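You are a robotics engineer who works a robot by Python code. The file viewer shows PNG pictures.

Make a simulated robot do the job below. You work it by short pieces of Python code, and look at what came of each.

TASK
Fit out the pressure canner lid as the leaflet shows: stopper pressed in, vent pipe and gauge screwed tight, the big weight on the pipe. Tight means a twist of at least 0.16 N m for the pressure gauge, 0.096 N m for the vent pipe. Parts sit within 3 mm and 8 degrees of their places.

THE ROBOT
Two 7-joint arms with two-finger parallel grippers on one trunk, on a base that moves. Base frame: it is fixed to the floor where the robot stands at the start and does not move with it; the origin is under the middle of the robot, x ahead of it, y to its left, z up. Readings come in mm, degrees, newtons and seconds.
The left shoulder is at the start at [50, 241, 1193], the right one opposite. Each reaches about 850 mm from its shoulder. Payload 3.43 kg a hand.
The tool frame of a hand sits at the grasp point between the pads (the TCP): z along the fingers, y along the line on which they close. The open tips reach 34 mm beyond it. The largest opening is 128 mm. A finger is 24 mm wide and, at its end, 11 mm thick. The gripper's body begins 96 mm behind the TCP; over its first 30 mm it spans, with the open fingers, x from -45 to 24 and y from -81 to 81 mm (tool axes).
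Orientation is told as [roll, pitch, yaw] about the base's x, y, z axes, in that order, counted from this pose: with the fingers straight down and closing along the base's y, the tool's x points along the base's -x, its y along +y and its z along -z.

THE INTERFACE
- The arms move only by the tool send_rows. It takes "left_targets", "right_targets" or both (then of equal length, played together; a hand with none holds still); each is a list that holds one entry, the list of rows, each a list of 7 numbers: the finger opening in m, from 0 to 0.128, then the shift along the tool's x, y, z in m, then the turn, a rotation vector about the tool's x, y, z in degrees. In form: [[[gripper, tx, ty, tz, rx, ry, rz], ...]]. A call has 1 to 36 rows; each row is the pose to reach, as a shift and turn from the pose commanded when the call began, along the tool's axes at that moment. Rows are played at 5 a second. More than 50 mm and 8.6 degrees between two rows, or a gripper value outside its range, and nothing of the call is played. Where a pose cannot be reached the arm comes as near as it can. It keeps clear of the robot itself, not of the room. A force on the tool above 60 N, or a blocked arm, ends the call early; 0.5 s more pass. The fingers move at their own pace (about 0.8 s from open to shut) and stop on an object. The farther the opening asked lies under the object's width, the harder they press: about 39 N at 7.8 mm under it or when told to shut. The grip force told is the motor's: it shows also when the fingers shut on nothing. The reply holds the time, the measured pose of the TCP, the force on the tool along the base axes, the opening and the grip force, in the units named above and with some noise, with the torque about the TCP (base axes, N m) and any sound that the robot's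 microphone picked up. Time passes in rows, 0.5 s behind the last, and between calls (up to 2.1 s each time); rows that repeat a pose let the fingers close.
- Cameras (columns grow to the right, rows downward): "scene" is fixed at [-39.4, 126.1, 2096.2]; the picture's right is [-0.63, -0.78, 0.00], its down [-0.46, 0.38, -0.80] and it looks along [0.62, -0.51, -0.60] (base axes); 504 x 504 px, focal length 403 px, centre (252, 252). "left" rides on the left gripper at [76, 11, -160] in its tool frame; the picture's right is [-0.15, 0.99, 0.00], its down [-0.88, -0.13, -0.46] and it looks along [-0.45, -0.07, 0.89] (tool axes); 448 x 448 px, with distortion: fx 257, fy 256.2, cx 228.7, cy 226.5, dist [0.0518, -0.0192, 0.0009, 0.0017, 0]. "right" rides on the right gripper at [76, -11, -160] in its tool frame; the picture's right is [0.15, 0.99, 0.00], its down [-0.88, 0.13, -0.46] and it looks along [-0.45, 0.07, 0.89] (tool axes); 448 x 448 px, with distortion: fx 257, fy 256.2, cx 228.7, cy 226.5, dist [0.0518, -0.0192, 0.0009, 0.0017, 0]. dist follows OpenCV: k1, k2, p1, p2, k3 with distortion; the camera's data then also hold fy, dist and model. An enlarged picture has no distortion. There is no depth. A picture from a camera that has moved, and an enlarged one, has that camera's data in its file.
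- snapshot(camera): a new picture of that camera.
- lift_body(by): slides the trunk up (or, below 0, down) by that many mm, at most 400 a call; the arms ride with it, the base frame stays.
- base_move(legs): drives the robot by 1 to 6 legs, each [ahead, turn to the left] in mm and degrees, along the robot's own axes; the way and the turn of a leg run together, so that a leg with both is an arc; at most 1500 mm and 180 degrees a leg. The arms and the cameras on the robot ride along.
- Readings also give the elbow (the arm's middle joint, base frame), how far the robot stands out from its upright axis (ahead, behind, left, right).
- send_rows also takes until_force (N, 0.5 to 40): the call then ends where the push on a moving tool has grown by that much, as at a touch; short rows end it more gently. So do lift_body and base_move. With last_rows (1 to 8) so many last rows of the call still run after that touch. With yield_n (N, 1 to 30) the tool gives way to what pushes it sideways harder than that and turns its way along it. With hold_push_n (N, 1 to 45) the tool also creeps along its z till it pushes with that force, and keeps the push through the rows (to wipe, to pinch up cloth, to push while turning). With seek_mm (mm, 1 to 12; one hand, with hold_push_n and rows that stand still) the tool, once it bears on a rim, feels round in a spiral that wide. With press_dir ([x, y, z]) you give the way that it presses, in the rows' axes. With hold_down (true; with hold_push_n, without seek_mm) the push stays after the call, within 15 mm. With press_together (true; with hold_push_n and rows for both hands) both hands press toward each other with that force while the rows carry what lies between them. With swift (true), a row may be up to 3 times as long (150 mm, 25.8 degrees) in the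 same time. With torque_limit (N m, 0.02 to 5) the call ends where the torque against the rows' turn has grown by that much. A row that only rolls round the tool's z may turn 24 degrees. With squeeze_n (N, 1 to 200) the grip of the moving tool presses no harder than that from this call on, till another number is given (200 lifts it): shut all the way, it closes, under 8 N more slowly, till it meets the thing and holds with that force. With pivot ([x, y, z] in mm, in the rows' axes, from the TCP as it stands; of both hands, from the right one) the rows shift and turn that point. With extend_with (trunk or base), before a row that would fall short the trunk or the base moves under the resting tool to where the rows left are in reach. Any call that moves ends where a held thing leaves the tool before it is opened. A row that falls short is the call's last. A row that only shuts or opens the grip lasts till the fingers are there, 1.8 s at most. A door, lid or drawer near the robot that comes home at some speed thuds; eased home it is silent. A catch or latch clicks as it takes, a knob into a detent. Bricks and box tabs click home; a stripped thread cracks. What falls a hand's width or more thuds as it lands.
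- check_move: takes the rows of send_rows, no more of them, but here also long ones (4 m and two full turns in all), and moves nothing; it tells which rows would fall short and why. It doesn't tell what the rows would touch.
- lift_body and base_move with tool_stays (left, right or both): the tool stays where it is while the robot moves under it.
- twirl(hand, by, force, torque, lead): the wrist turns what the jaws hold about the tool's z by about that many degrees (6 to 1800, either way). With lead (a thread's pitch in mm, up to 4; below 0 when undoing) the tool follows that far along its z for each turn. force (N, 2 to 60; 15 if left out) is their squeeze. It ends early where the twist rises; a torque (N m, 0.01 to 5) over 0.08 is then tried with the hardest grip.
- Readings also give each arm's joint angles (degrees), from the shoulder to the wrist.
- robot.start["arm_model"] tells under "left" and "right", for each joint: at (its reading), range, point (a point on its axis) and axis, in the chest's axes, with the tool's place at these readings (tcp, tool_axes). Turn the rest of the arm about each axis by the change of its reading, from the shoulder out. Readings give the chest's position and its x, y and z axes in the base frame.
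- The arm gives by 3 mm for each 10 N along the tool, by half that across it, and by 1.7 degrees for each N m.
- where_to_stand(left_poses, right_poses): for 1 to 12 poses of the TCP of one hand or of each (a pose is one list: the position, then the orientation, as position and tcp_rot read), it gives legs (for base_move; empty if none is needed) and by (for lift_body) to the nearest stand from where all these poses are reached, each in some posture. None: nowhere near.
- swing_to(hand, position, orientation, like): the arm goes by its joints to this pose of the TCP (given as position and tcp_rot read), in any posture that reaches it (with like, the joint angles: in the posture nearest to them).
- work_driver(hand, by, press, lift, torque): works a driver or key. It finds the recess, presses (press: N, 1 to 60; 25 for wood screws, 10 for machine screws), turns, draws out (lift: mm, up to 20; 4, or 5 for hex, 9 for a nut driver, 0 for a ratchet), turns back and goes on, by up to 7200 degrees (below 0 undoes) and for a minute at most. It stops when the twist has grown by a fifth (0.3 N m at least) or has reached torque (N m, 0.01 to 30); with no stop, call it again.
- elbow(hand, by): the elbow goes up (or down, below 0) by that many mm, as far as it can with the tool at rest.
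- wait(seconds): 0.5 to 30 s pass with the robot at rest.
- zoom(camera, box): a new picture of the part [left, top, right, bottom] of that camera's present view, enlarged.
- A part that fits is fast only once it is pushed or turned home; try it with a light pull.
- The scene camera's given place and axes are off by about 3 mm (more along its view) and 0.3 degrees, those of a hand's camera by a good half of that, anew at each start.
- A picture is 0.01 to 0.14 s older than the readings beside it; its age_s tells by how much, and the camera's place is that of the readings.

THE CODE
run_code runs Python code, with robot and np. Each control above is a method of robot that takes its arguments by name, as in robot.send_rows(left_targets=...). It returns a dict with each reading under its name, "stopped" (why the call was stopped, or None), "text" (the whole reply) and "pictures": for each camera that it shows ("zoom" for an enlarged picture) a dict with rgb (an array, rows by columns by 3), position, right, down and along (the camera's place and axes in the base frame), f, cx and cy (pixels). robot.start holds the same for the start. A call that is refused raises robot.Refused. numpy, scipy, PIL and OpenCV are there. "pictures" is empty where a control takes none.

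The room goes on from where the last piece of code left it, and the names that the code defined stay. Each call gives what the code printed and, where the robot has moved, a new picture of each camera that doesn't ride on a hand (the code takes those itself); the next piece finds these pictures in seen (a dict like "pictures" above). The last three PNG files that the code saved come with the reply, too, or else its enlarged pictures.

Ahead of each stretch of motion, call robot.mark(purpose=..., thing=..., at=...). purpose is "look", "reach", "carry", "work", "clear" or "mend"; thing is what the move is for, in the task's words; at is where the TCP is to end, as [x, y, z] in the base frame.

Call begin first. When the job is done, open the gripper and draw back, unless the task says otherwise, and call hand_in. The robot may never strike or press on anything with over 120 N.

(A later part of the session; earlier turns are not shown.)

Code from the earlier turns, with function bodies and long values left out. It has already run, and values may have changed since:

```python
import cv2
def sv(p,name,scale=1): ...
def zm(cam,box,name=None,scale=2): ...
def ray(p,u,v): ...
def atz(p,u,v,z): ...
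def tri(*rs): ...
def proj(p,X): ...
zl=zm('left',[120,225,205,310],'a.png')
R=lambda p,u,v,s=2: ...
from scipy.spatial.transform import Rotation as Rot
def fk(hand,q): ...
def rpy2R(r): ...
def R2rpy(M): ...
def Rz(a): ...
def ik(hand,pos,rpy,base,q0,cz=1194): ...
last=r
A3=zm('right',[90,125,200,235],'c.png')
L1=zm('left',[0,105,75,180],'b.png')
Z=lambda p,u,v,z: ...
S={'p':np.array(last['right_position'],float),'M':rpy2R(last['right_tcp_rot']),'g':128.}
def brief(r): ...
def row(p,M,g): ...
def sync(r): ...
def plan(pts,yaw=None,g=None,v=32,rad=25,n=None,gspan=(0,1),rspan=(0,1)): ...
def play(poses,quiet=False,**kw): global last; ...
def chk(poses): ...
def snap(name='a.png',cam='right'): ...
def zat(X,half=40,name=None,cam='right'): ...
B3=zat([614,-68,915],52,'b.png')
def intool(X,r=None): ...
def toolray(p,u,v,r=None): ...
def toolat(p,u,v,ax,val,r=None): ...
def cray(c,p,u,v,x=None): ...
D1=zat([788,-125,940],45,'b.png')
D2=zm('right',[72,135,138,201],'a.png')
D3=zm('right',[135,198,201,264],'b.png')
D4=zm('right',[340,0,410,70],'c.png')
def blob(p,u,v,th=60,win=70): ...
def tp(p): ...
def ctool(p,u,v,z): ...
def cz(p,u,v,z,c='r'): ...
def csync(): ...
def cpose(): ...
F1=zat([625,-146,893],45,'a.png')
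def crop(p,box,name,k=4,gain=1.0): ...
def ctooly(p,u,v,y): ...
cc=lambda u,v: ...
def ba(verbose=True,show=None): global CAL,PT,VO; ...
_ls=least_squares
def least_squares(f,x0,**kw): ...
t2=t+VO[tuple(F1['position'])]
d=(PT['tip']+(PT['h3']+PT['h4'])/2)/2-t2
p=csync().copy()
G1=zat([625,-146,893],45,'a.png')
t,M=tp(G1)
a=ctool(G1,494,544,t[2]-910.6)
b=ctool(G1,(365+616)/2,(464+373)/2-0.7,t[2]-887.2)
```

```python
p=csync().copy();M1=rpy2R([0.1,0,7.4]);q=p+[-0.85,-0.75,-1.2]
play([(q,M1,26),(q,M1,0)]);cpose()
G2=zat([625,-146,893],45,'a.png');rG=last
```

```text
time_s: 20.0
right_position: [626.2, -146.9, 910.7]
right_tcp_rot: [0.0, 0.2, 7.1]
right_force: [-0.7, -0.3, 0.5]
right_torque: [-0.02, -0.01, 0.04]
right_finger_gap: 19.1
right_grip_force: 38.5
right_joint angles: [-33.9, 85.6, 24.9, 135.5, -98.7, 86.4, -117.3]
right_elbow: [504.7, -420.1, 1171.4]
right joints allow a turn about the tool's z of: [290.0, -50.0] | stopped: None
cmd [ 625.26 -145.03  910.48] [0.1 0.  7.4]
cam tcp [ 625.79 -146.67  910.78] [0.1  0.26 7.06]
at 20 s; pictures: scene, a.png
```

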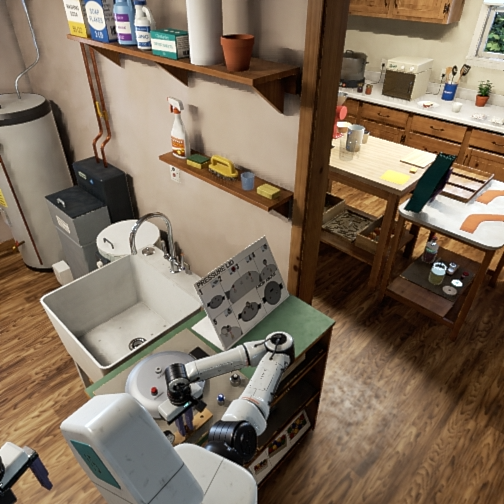

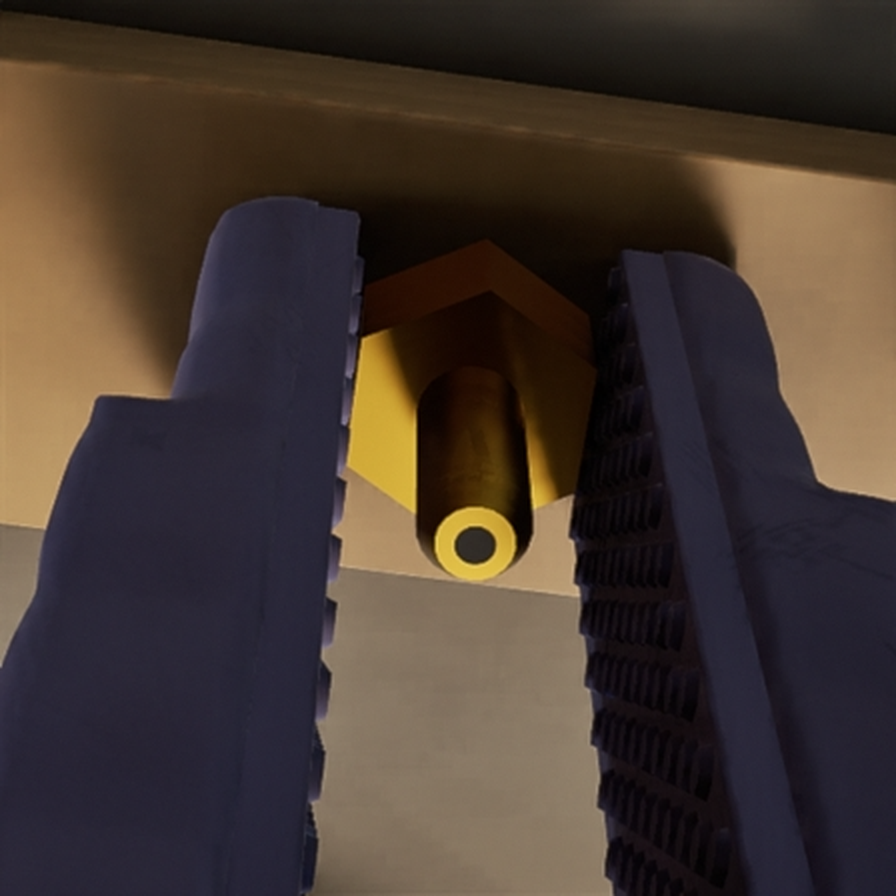

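```python
print('in tool',ctool(G2,475,545,0.1),ctool(G2,472,417,23.5))
robot.mark(purpose='carry',thing='vent pipe',at=[807.5,-249.3,995])
p0=csync().copy()
pl=plan([p0+[0,0,15]],n=2);S['p']=p0+[0,0,15]
pl+=plan([[p0[0],p0[1],975],[700,-190,1005],[807.5,-249.3,995]],yaw=12,rad=35,v=36);S['p']=p0
play(pl);cpose()
rH=last;H1=zat([807.5,-249.3,935],45,'a.png');r4=snap('b.png')
```

```text
in tool [0.17 0.17 0.1 ] [ 0.14  0.2  23.5 ]
time_s: 22.9
right_position: [807.8, -247.7, 997.0]
right_tcp_rot: [-0.1, -0.2, 12.2]
right_force: [-0.2, 1.0, 0.5]
right_torque: [-0.02, -0.02, -0.02]
right_finger_gap: 19.1
right_grip_force: 38.8
right_joint angles: [-33.5, 101.3, 31.7, 90.6, -80.9, 87.4, -159.4]
right_elbow: [543.4, -391.0, 1242.0]
right joints allow a turn about the tool's z of: [330.0, -10.0] | stopped: None
cmd [ 807.5 -249.3  995. ] [ 0.  0. 12.]
cam tcp [ 808.29 -246.44  996.28] [-0.17 -0.39 12.12]
at 23 s; pictures: scene, a.png, b.png
```

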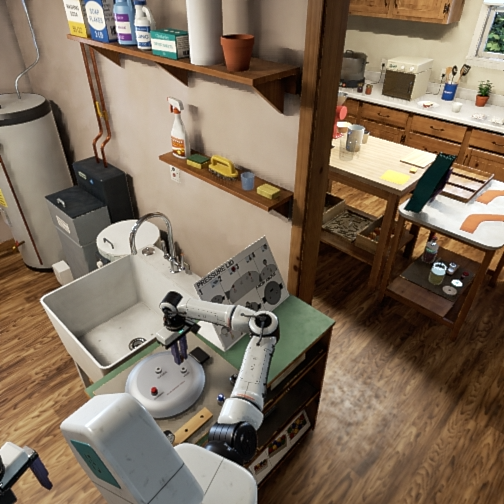

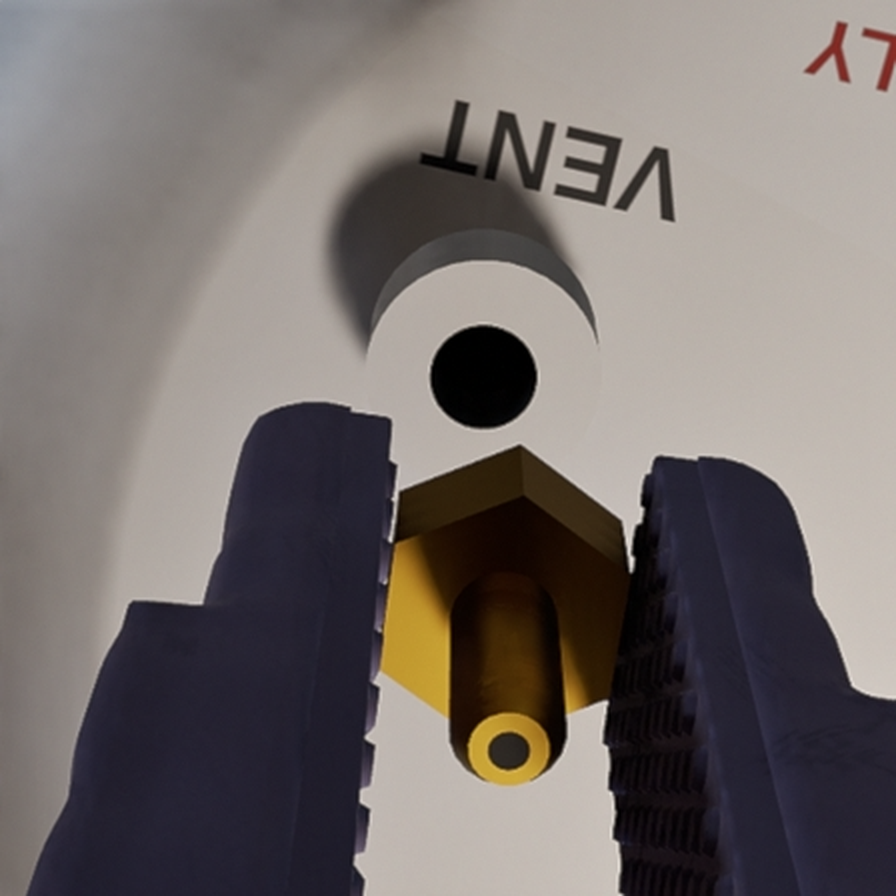

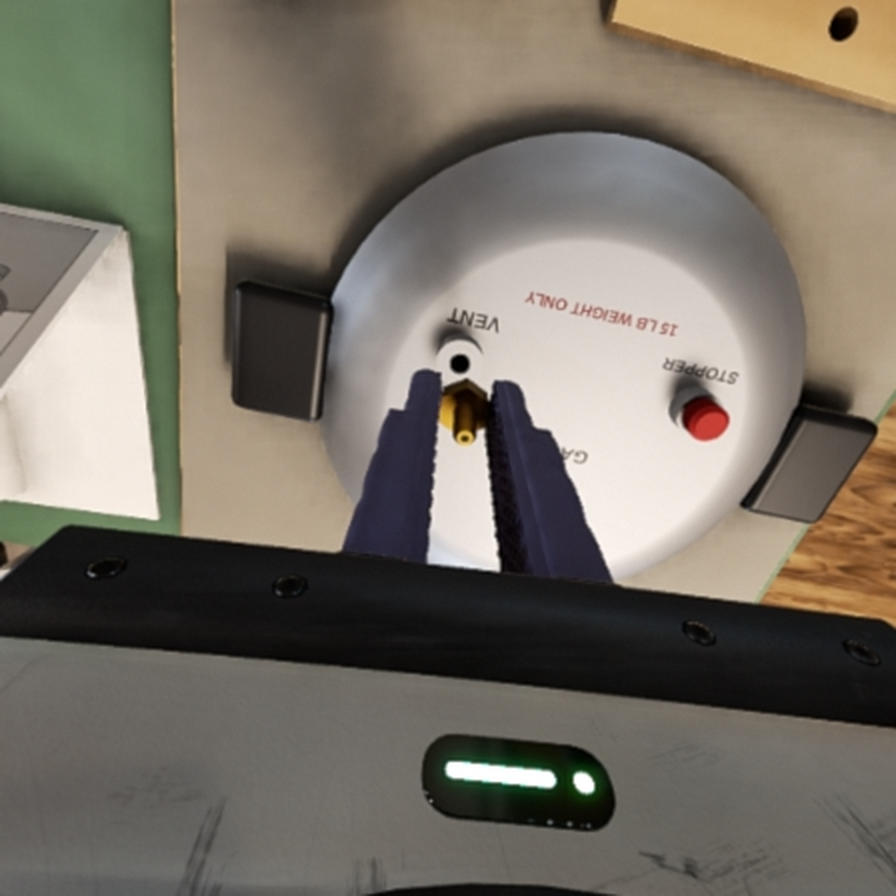

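```python
def hole_tool(p,u,v,z,th=100):
    g=np.asarray(p['rgb']).astype(float).mean(2);g=cv2.resize(g,None,fx=4,fy=4,interpolation=cv2.INTER_CUBIC)
    n,lab=cv2.connectedComponents((g<th).astype('uint8'));k=lab[int(v*2),int(u*2)]
    c=max(cv2.findContours((lab==k).astype('uint8'),cv2.RETR_EXTERNAL,cv2.CHAIN_APPROX_NONE)[0],key=len)[::8,0]
    P=np.array([ctool(p,(a+.5)/2,(b+.5)/2,z) for a,b in c]);return circ(P)
def circ(P):
    P=np.array(P);s=np.linalg.lstsq(np.c_[2*P[:,:2],np.ones(len(P))],(P[:,:2]**2).sum(1),rcond=None)[0]
    return np.r_[s[:2],P[:,2].mean()],2*np.sqrt(s[2]+s[0]**2+s[1]**2)
print('D2',hole_tool(D2,420,460,1001.8-915.1,105),'D3',hole_tool(D3,420,480,1001.8-915.1))
for z in (80,81.5,83): print(z,hole_tool(H1,484,377,z))
t,M=tp(H1);h,_=hole_tool(H1,484,377,81.5);print(t+M@h,M@h)
H2=zat([791,-126.5,918],30,'a.png')
```

```text
D2 (array([  -5.3 , -124.92,   86.7 ]), np.float64(10.49596204797441)) D3 (array([-67.41, -62.17,  86.7 ]), np.float64(10.369809598891145))
80 (array([ 2.19, -1.72, 80.  ]), np.float64(10.264173754448572))
81.5 (array([ 1.74, -1.65, 81.5 ]), np.float64(10.328148959112406))
83 (array([ 1.29, -1.58, 83.  ]), np.float64(10.392124163776243))
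[ 807.53 -248.55  914.78] [ -0.76  -2.1  -81.5 ]
at 23 s; pictures: a.png
```

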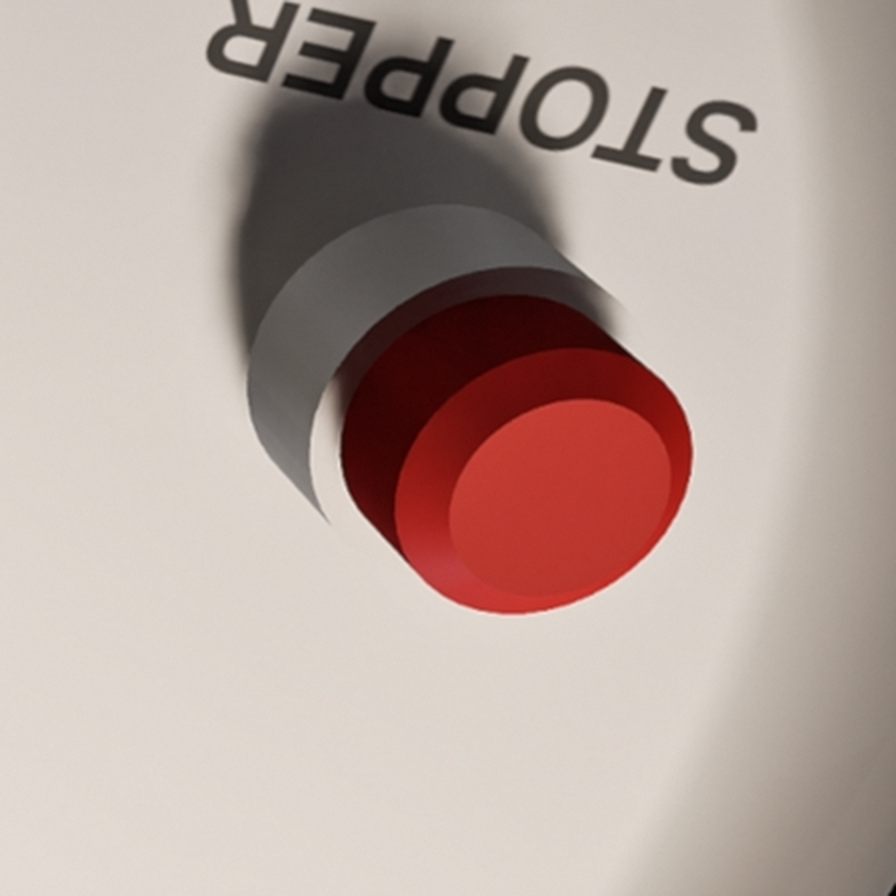

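```python
p=csync().copy()
robot.mark(purpose='carry',thing='vent pipe',at=[807.6,-248.6,955])
q=p+[-0.55,-2.1,-29.5]
play(plan([[q[0],q[1],982],q],yaw=12,n=3));cpose()
I1=zat([807.5,-249.3,925],45,'a.png')
```

```text
time_s: 23.9
right_position: [807.0, -249.6, 966.4]
right_tcp_rot: [0.1, 0.2, 12.2]
right_force: [-0.9, 0.8, -0.1]
right_torque: [0.01, 0.0, 0.01]
right_finger_gap: 19.1
right_grip_force: 39.1
right_joint angles: [-36.3, 100.6, 29.7, 90.9, -81.3, 82.9, -159.8]
right_elbow: [543.0, -392.0, 1234.6]
right joints allow a turn about the tool's z of: [330.0, -10.0] | stopped: None
cmd [ 807.74 -248.54  966.78] [ 0.  0. 12.]
cam tcp [ 806.65 -250.64  965.16] [ 0.06 -0.11 12.21]
at 24 s; pictures: scene, a.png
```

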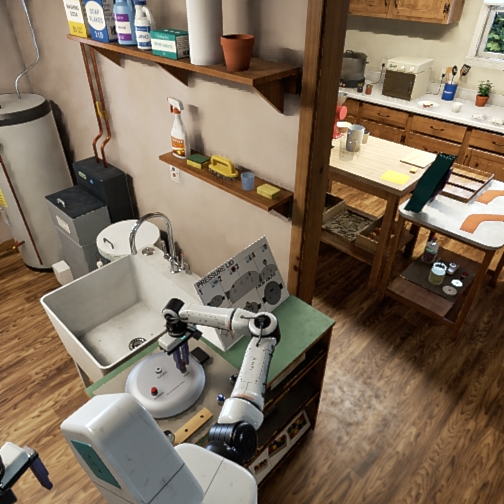

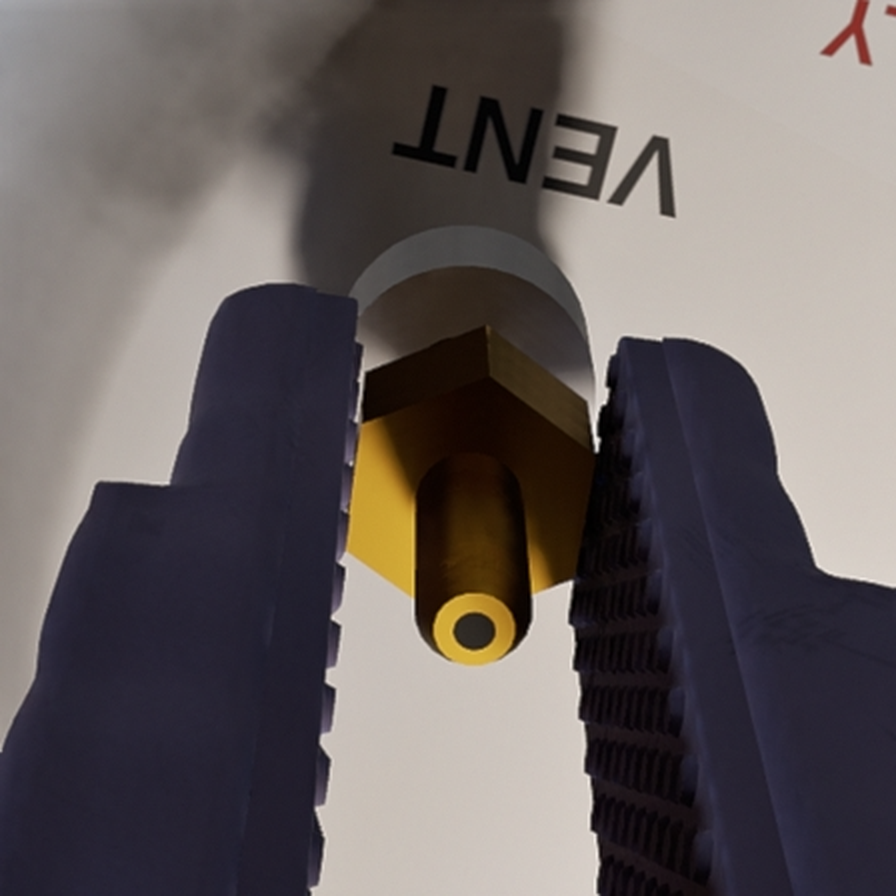

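```python
zH=82+12.3
V0,T0=ctool(H1,676,221,zH),ctool(H1,420,163,zH);h0=hole_tool(H1,484,377,82)[0]
for z in (50,51,52):
    V1,T1=ctool(I1,677,217,z+12.3),ctool(I1,392,155,z+12.3)
    print(z,np.linalg.norm(V0-T0),np.linalg.norm(V1-T1),h0+(V1+T1-V0-T0)/2)
```

```text
50 26.09461300447583 25.976899669729317 [-0.75 -0.12 50.  ]
51 26.09461300447583 26.093408955911038 [-1.02 -0.04 51.  ]
52 26.09461300447583 26.209918242092765 [-1.29  0.04 52.  ]
at 24 s; pictures: none, as the robot has not moved
```

```python
q=S['p']+[0.9,0.15,-1.5];p0=S['p'].copy()
pl=[(q+[0,0,-2*k],S['M'],0) for k in range(8)]
play(pl,until_force=3);cpose()
I2=zat([807.5,-249.3,925],45,'a.png')
```

```text
time_s: 26.0
right_position: [807.2, -250.0, 956.7]
right_tcp_rot: [0.2, 0.1, 12.2]
right_force: [0.5, -0.2, -0.2]
right_torque: [0.0, 0.04, 0.01]
right_finger_gap: 19.1
right_grip_force: 39.3
right_joint angles: [-37.8, 100.9, 28.9, 90.7, -81.2, 80.6, -160.0]
right_elbow: [544.1, -393.9, 1237.5]
right joints allow a turn about the tool's z of: [360.0, -10.0]
stopped in row 8 (right hand): the force on the tool changed by as much as was asked; the commanded pose now lies on the row's line, as far along as the tool got | stopped: stopped in row 8 (right hand): the force on the tool changed by as much as was asked; the commanded pose now lies on the row's line, as far along as the tool got
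cmd [ 808.64 -248.39  951.28] [ 0.  0. 12.]
cam tcp [ 808.07 -250.05  952.98] [ 0.23 -0.03 12.12]
at 26 s; pictures: scene, a.png
```

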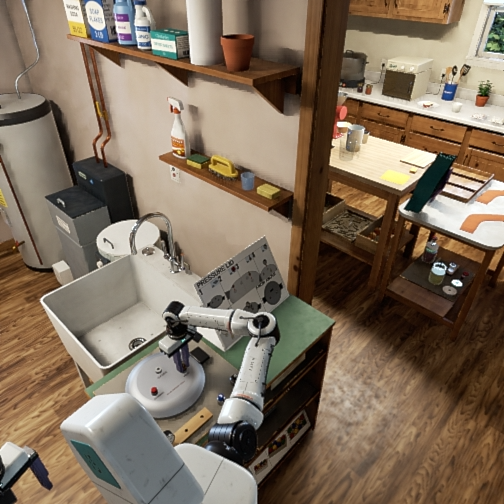

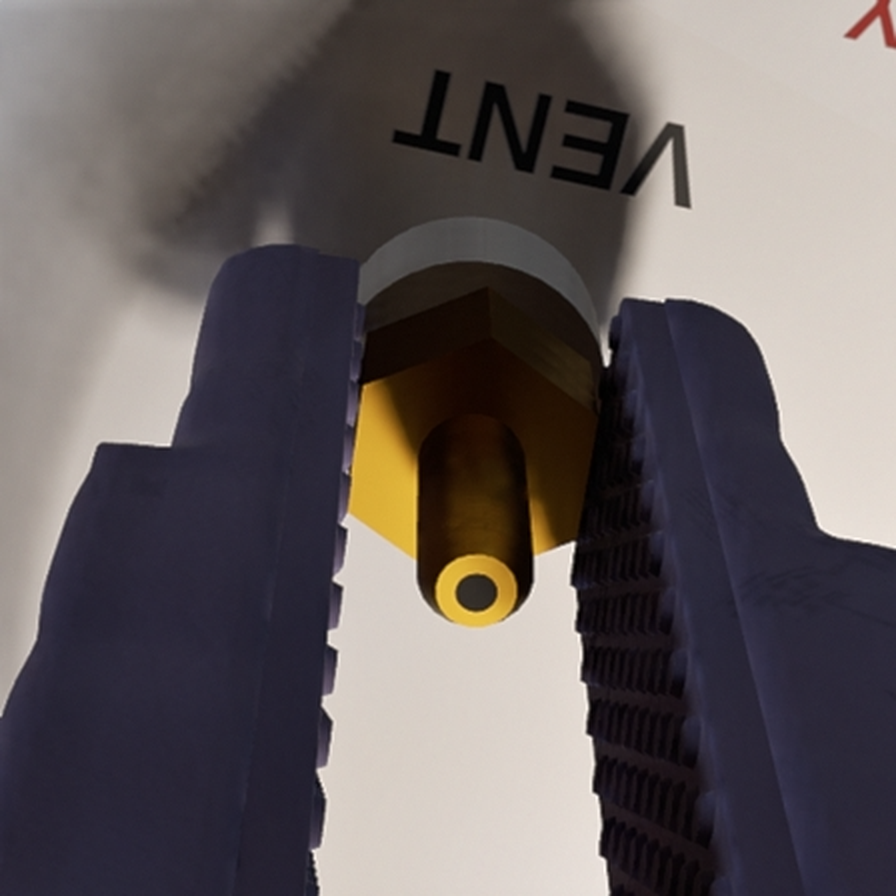

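```python
def viaVT(p,V,T):
    from scipy.optimize import brentq
    z=brentq(lambda z:np.linalg.norm(ctool(p,*V,z+12.3)-ctool(p,*T,z+12.3))-np.linalg.norm(V0-T0),0,200)
    return h0*[1,1,0]+((ctool(p,*V,z+12.3)+ctool(p,*T,z+12.3)-V0-T0)/2)*[1,1,0]+[0,0,z]
print(viaVT(I2,(692,209),(393,142)),ctool(I2,476,592,0.1))
cpose()
I3=zat([807.5,-249.3,925],14,'a.png','scene')
```

```text
[-0.22 -0.12 39.17] [0.19 0.11 0.1 ]
cam tcp [ 808.07 -250.05  952.98] [ 0.23 -0.03 12.12]
at 26 s; pictures: a.png
```

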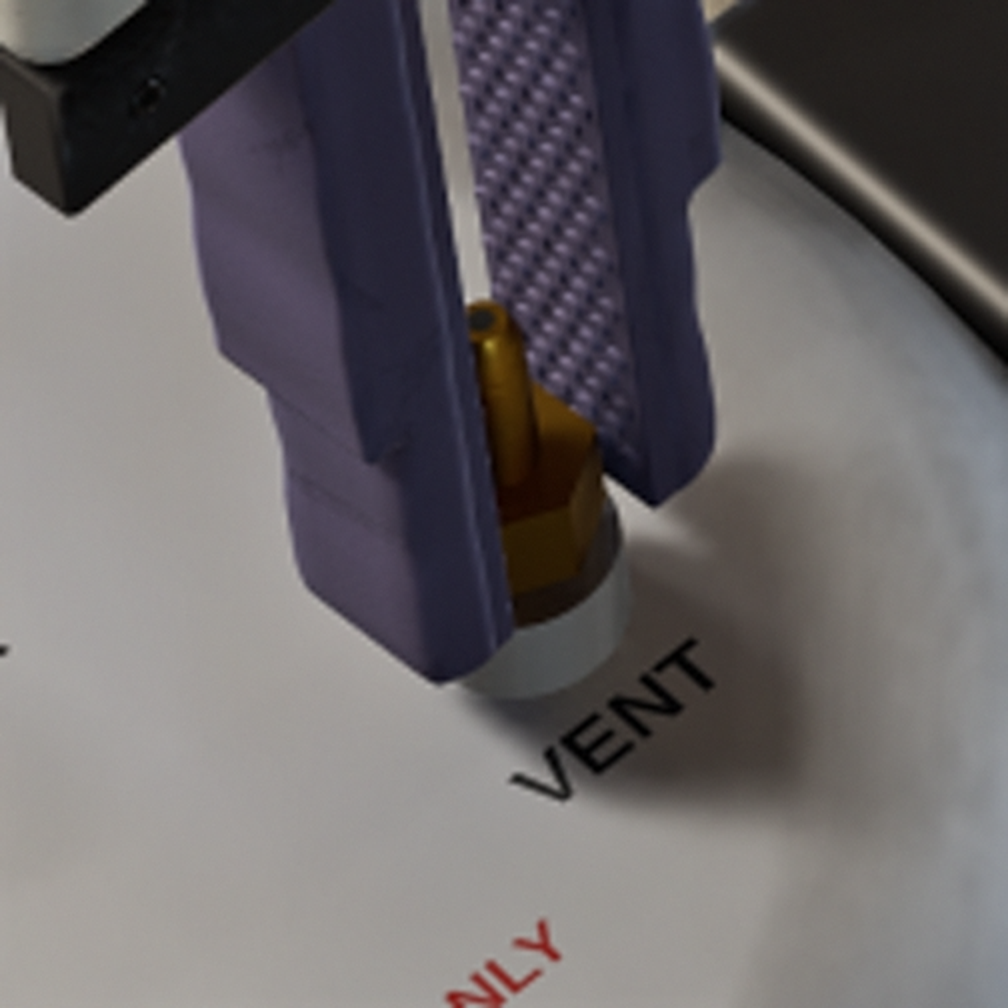

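```python
robot.mark(purpose='work',thing='vent pipe',at=[807.5,-250,951])
def roll(angles,g=0,**kw):
    global last
    last=robot.send_rows(right_targets=[[[g/1000,0,0,0,0,0,float(a)] for a in angles]],**kw);brief(last);cpose();return last
roll([8,24,44,64,84,104,124,144,164,180],hold_push_n=4,torque_limit=0.1)
J1=zat([807.5,-249.3,925],45,'a.png');J2=zat([807.5,-249.3,925],14,'b.png','scene')
```

```text
time_s: 28.5
right_position: [807.0, -250.0, 956.2]
right_tcp_rot: [-0.1, -0.1, -167.7]
right_force: [0.0, 0.6, 2.8]
right_torque: [-0.02, -0.02, 0.02]
right_finger_gap: 19.1
right_grip_force: 39.6
right_joint angles: [-29.2, 106.2, 14.8, 90.6, -75.4, 74.9, 18.9]
right_elbow: [550.6, -385.5, 1264.5]
right joints allow a turn about the tool's z of: [180.0, -190.0] | stopped: None
cam tcp [ 806.95 -248.09  953.34] [  -0.15   -0.2  -167.82]
at 28 s; pictures: scene, a.png, b.png
```

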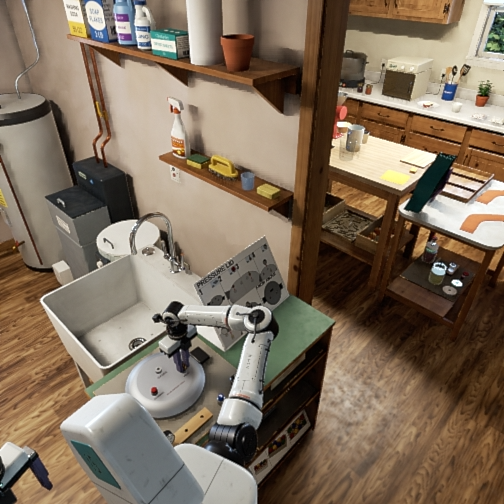

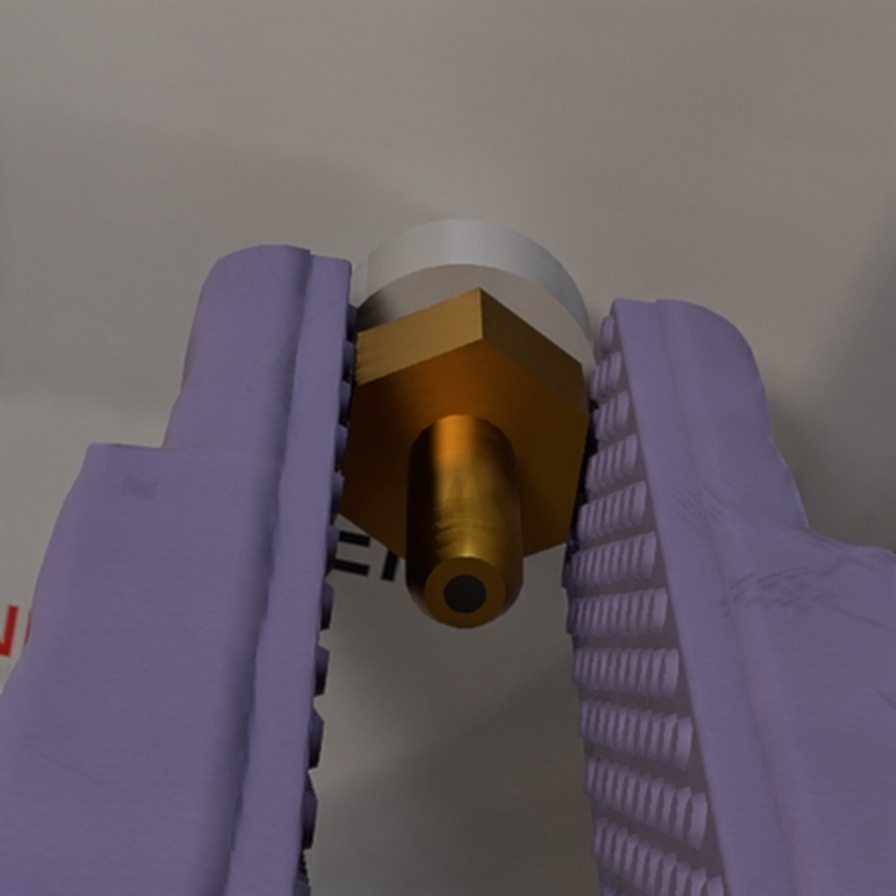

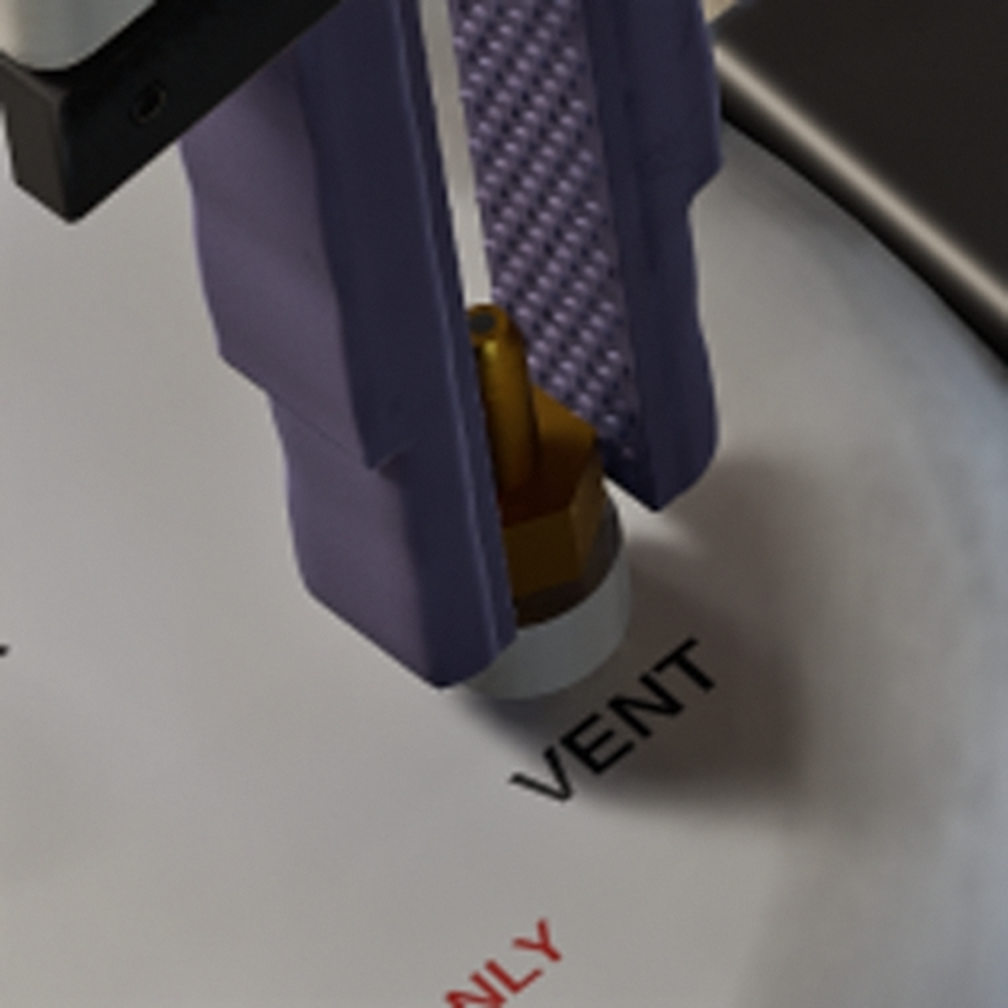

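```python
last=robot.twirl(hand='right',by=1200,force=15,torque=0.14,lead=1.5);brief(last);cpose()
J3=zat([807.5,-249.3,925],45,'a.png');J4=zat([807.5,-249.3,925],14,'b.png','scene')
```

```text
time_s: 72.0
right_position: [807.5, -250.3, 951.1]
right_tcp_rot: [-0.3, -0.8, -128.7]
right_force: [0.0, -0.5, -0.1]
right_mean force: [0.05, 0.09, 0.21]
right_torque: [0.0, -0.03, -0.03]
right_finger_gap: 31.4
right_grip_force: 0.0
right_joint angles: [-27.7, 111.9, 7.3, 90.2, -69.4, 69.8, -22.0]
right_elbow: [554.4, -370.4, 1289.1]
fingers rolled: 916.0
strokes: 8
stopped: the twist at the wrist rose to the torque asked for | stopped: the twist at the wrist rose to the torque asked for
cam tcp [ 806.46 -249.42  950.33] [  -0.26   -0.8  -128.76]
at 72 s; pictures: scene, a.png, b.png
```

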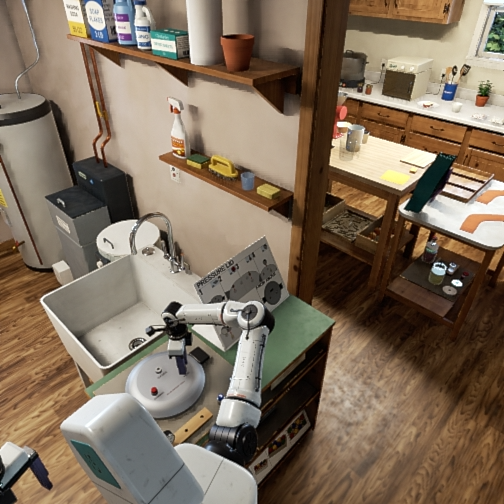

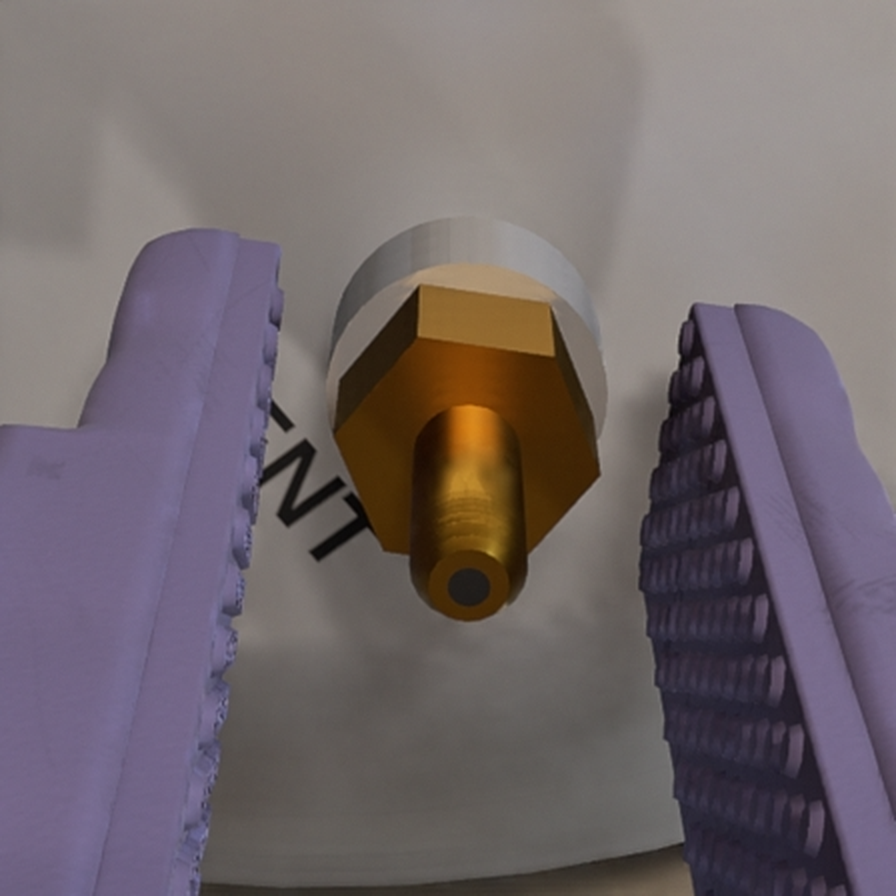

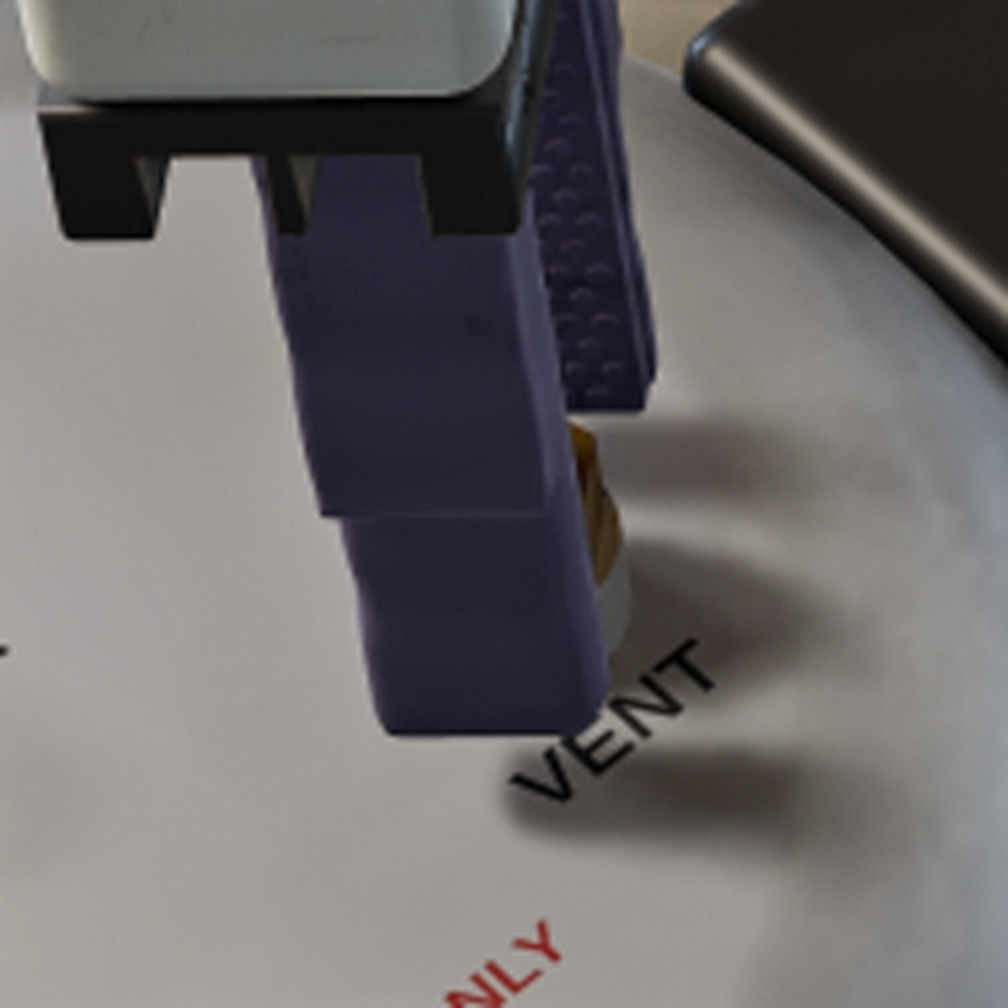

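```python
print('boss dia H1',circ([ctool(H1,u,v,82) for u,v in [(484,260),(366,378),(601,378),(400,295),(568,297)]]))
for z in (33,34,35,36,37):
    print(z,'boss',circ([ctool(J3,u,v,z) for u,v in [(467,263),(327,395),(607,398),(369,301),(560,298)]]),'hex',circ([ctool(J3,u,v,z-12.15) for u,v in [(417,336),(554,356),(601,473),(385,552),(335,431)]]),ctool(J3,469,587,z-35.5))
e=ctool(J3,601,473,23)-ctool(J3,335,431,23);e=tp(J3)[1]@e;print('hex yaw',np.degrees(np.arctan2(e[1],e[0]))%60)
J5=zat([807.5,-249.3,920],25,'a.png')
```

```text
boss dia H1 (array([ 1.63, -1.66, 82.  ]), np.float64(22.893918485551062))
33 boss (array([ 1.49, -0.12, 33.  ]), np.float64(22.595583547432266)) hex (array([ 1.49, -0.15, 20.85]), np.float64(20.662799662300856)) [ 1.35 -0.25 -2.5 ]
34 boss (array([ 1.11, -0.05, 34.  ]), np.float64(22.7122602620399)) hex (array([ 1.09, -0.07, 21.85]), np.float64(20.776638172356844)) [ 0.88 -0.17 -1.5 ]
35 boss (array([ 0.74,  0.01, 35.  ]), np.float64(22.82893697664754)) hex (array([ 0.68, -0.  , 22.85]), np.float64(20.890476682412846)) [ 0.42 -0.09 -0.5 ]
36 boss (array([ 0.36,  0.08, 36.  ]), np.float64(22.945613691255176)) hex (array([ 0.28,  0.07, 23.85]), np.float64(21.004315192468837)) [-0.04 -0.01  0.5 ]
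37 boss (array([-0.02,  0.15, 37.  ]), np.float64(23.062290405862814)) hex (array([-0.12,  0.14, 24.85]), np.float64(21.11815370252483)) [-0.51  0.07  1.5 ]
hex yaw 20.09718983388199
at 72 s; pictures: a.png
```

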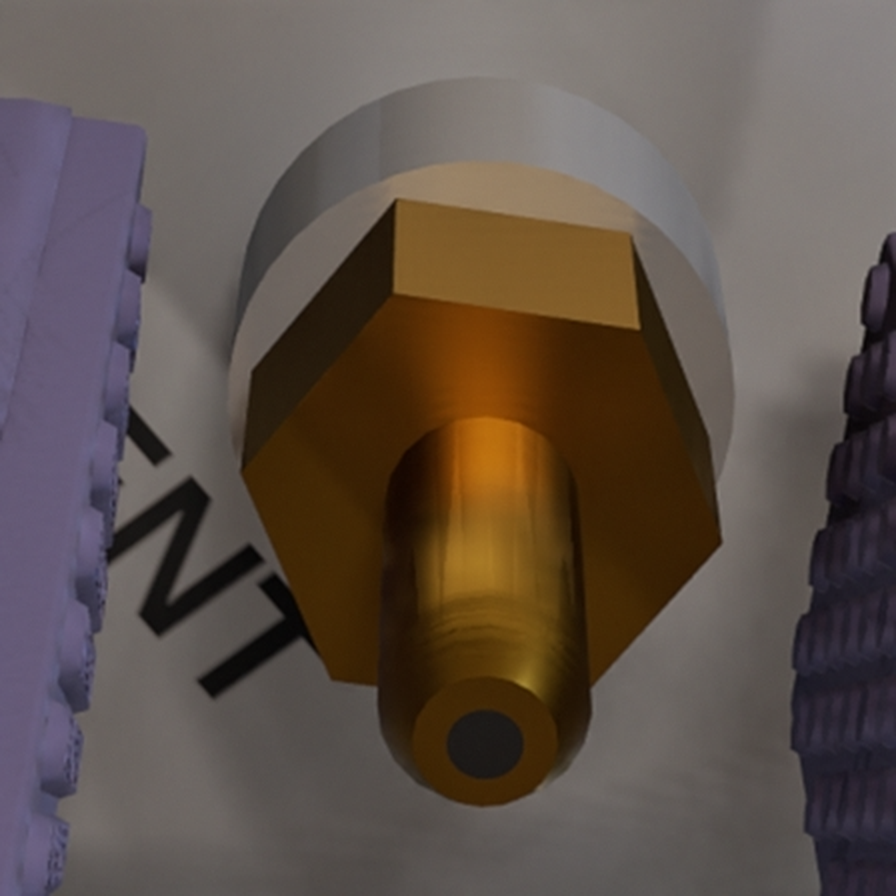

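```python
def msync():
    t,M=tp(robot.snapshot(camera='right')['pictures']['right'])
    S['p']=(t+np.array(last['right_position']))/2
    S['M']=Rot.from_matrix(np.array([M,rpy2R(last['right_tcp_rot'])])).mean().as_matrix();return S['p'].copy()
p=msync();S['g']=31.4
pl=plan([[p[0],p[1],1025],[615.3,-71.8,1025],[615.3,-71.8,960]],yaw=7.6,g=76,rad=32,n=22,gspan=(0.15,0.7),rspan=(0.02,0.95))
chk(pl)
print(max(np.degrees(Rot.from_matrix(a[1].T@b[1]).magnitude()) for a,b in zip(pl,pl[1:])))
robot.mark(purpose='reach',thing='pressure gauge',at=[615.3,-71.8,942])
play(pl);cpose()
rK=last;K1=zat([615,-72,915],65,'a.png');K2=zat([807.5,-249.3,925],14,'b.png','scene')
```

```text
every row is in reach
8.315502347631778
time_s: 76.9
right_position: [613.4, -72.9, 960.0]
right_tcp_rot: [0.0, 0.1, 8.0]
right_force: [0.1, 1.0, -0.7]
right_torque: [0.03, 0.03, 0.02]
right_finger_gap: 76.3
right_grip_force: 0.0
right_joint angles: [-30.1, 118.8, 23.0, 136.9, -79.6, 65.3, -104.0]
right_elbow: [564.7, -346.6, 1317.5]
right joints allow a turn about the tool's z of: [290.0, -70.0] | stopped: None
cmd [615.3 -71.8 960. ] [0.  0.  7.6]
cam tcp [613.01 -72.4  959.69] [ 0.11 -0.05  7.94]
at 77 s; pictures: scene, a.png, b.png
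```

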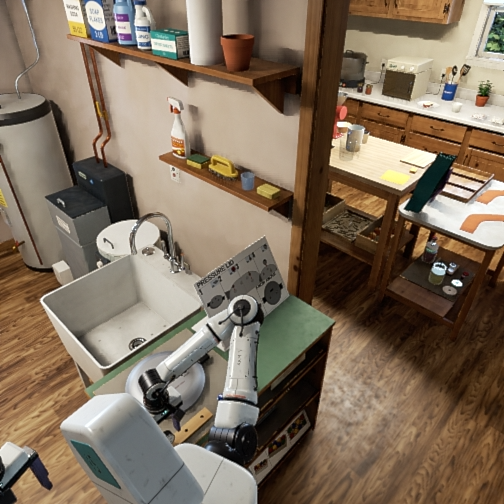

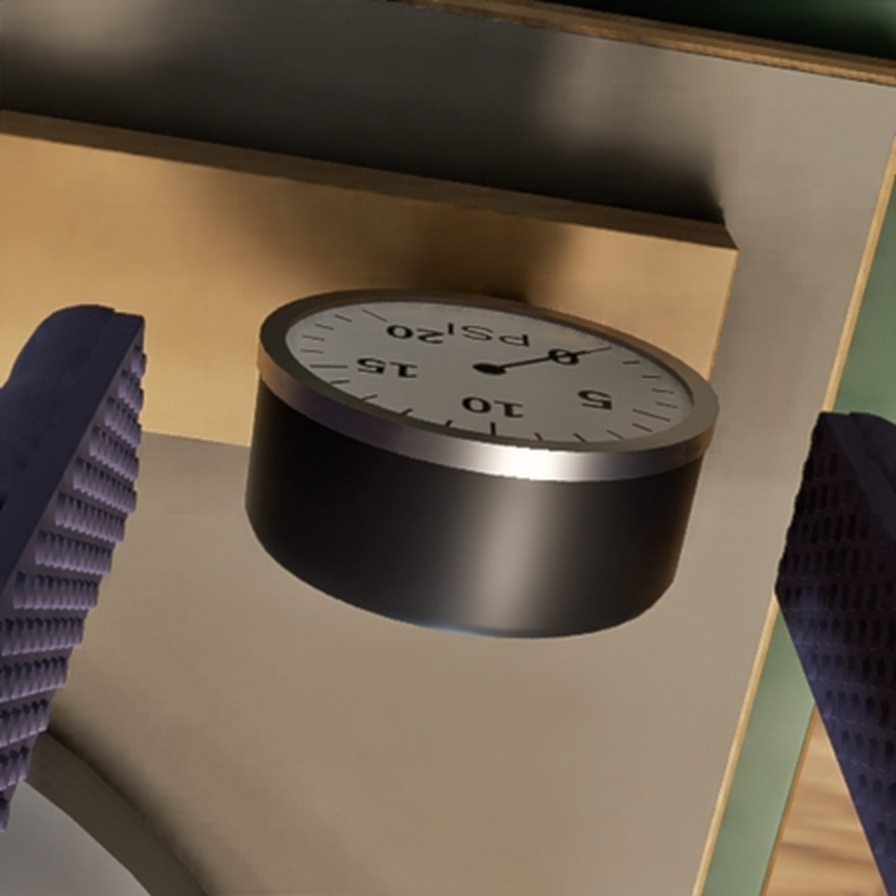

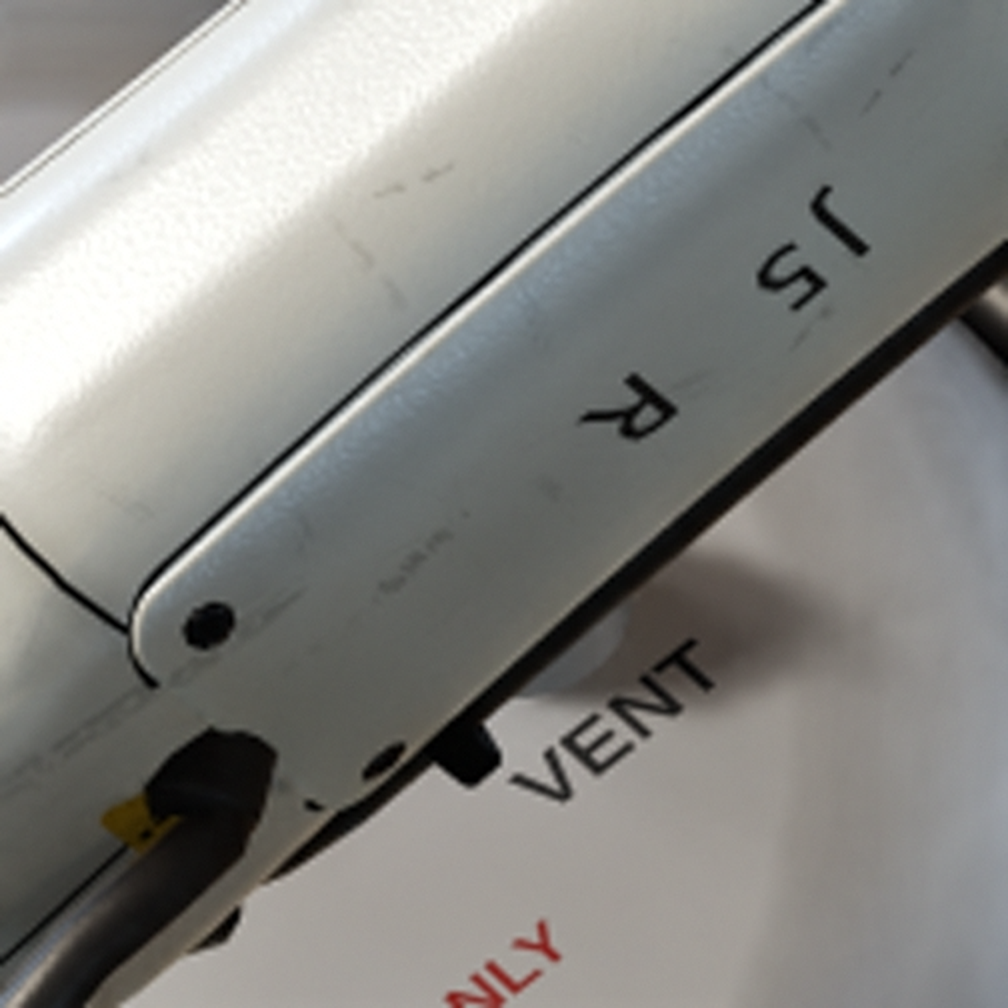

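```python
K3=zat([625.2,-146,875],30,'a.png')
t,M=tp(K1)
print('gc',ctool(K1,489,369,959.85-918.25),cz(K1,489,369,918.25),'c3',cz(K1,738,249,875),PT['gc'],PT['c3'])
hc=[cz(D4,58,101,875),cz(L1,398,458,875,'l'),cz(L1,389,396,875,'l'),cz(zl,634,341,875,'l'),cz(zl,673,346,875,'l'),cz(B3,178,328,875),cz(B3,208,258,875)]
print(np.array(hc),circ(hc))
```

```text
gc [ 8.77  0.87 41.6 ] [604.18 -72.68 918.25] c3 [591.21 -39.37 875.  ] [604.32 -73.23 918.25] [591.46 -39.97 875.  ]
[[625.57 -71.2  875.  ]
 [619.59 -64.33 875.  ]
 [610.23 -65.48 875.  ]
 [607.17 -72.85 875.  ]
 [609.74 -64.57 875.  ]
 [620.87 -78.21 875.  ]
 [612.11 -79.14 875.  ]] (array([616.04, -71.45, 875.  ]), np.float64(17.48334513015924))
at 77 s; pictures: a.png
```

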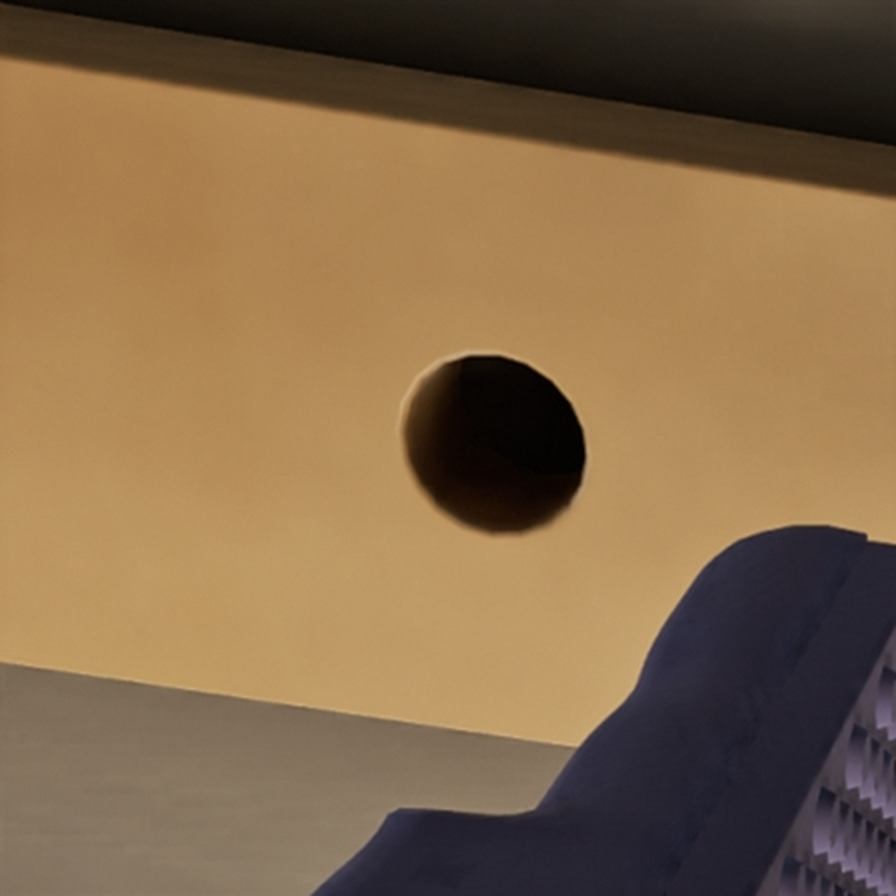

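```python
play(plan([[615.9,-71.7,940]],yaw=7.4,g=66,n=2));cpose()
K4=zat([615,-72,915],65,'a.png')
```

```text
time_s: 77.8
right_position: [615.5, -71.1, 939.6]
right_tcp_rot: [0.0, 0.1, 8.0]
right_force: [-0.7, -0.4, 1.1]
right_torque: [0.03, 0.04, 0.01]
right_finger_gap: 66.5
right_grip_force: 0.0
right_joint angles: [-34.2, 120.0, 22.2, 136.7, -83.3, 61.8, -102.2]
right_elbow: [574.5, -336.4, 1315.9]
right joints allow a turn about the tool's z of: [280.0, -70.0] | stopped: None
cmd [615.9 -71.7 940. ] [0.  0.  7.4]
cam tcp [613.32 -73.59 938.92] [-0.04 -0.1   7.87]
at 78 s; pictures: scene, a.png
```

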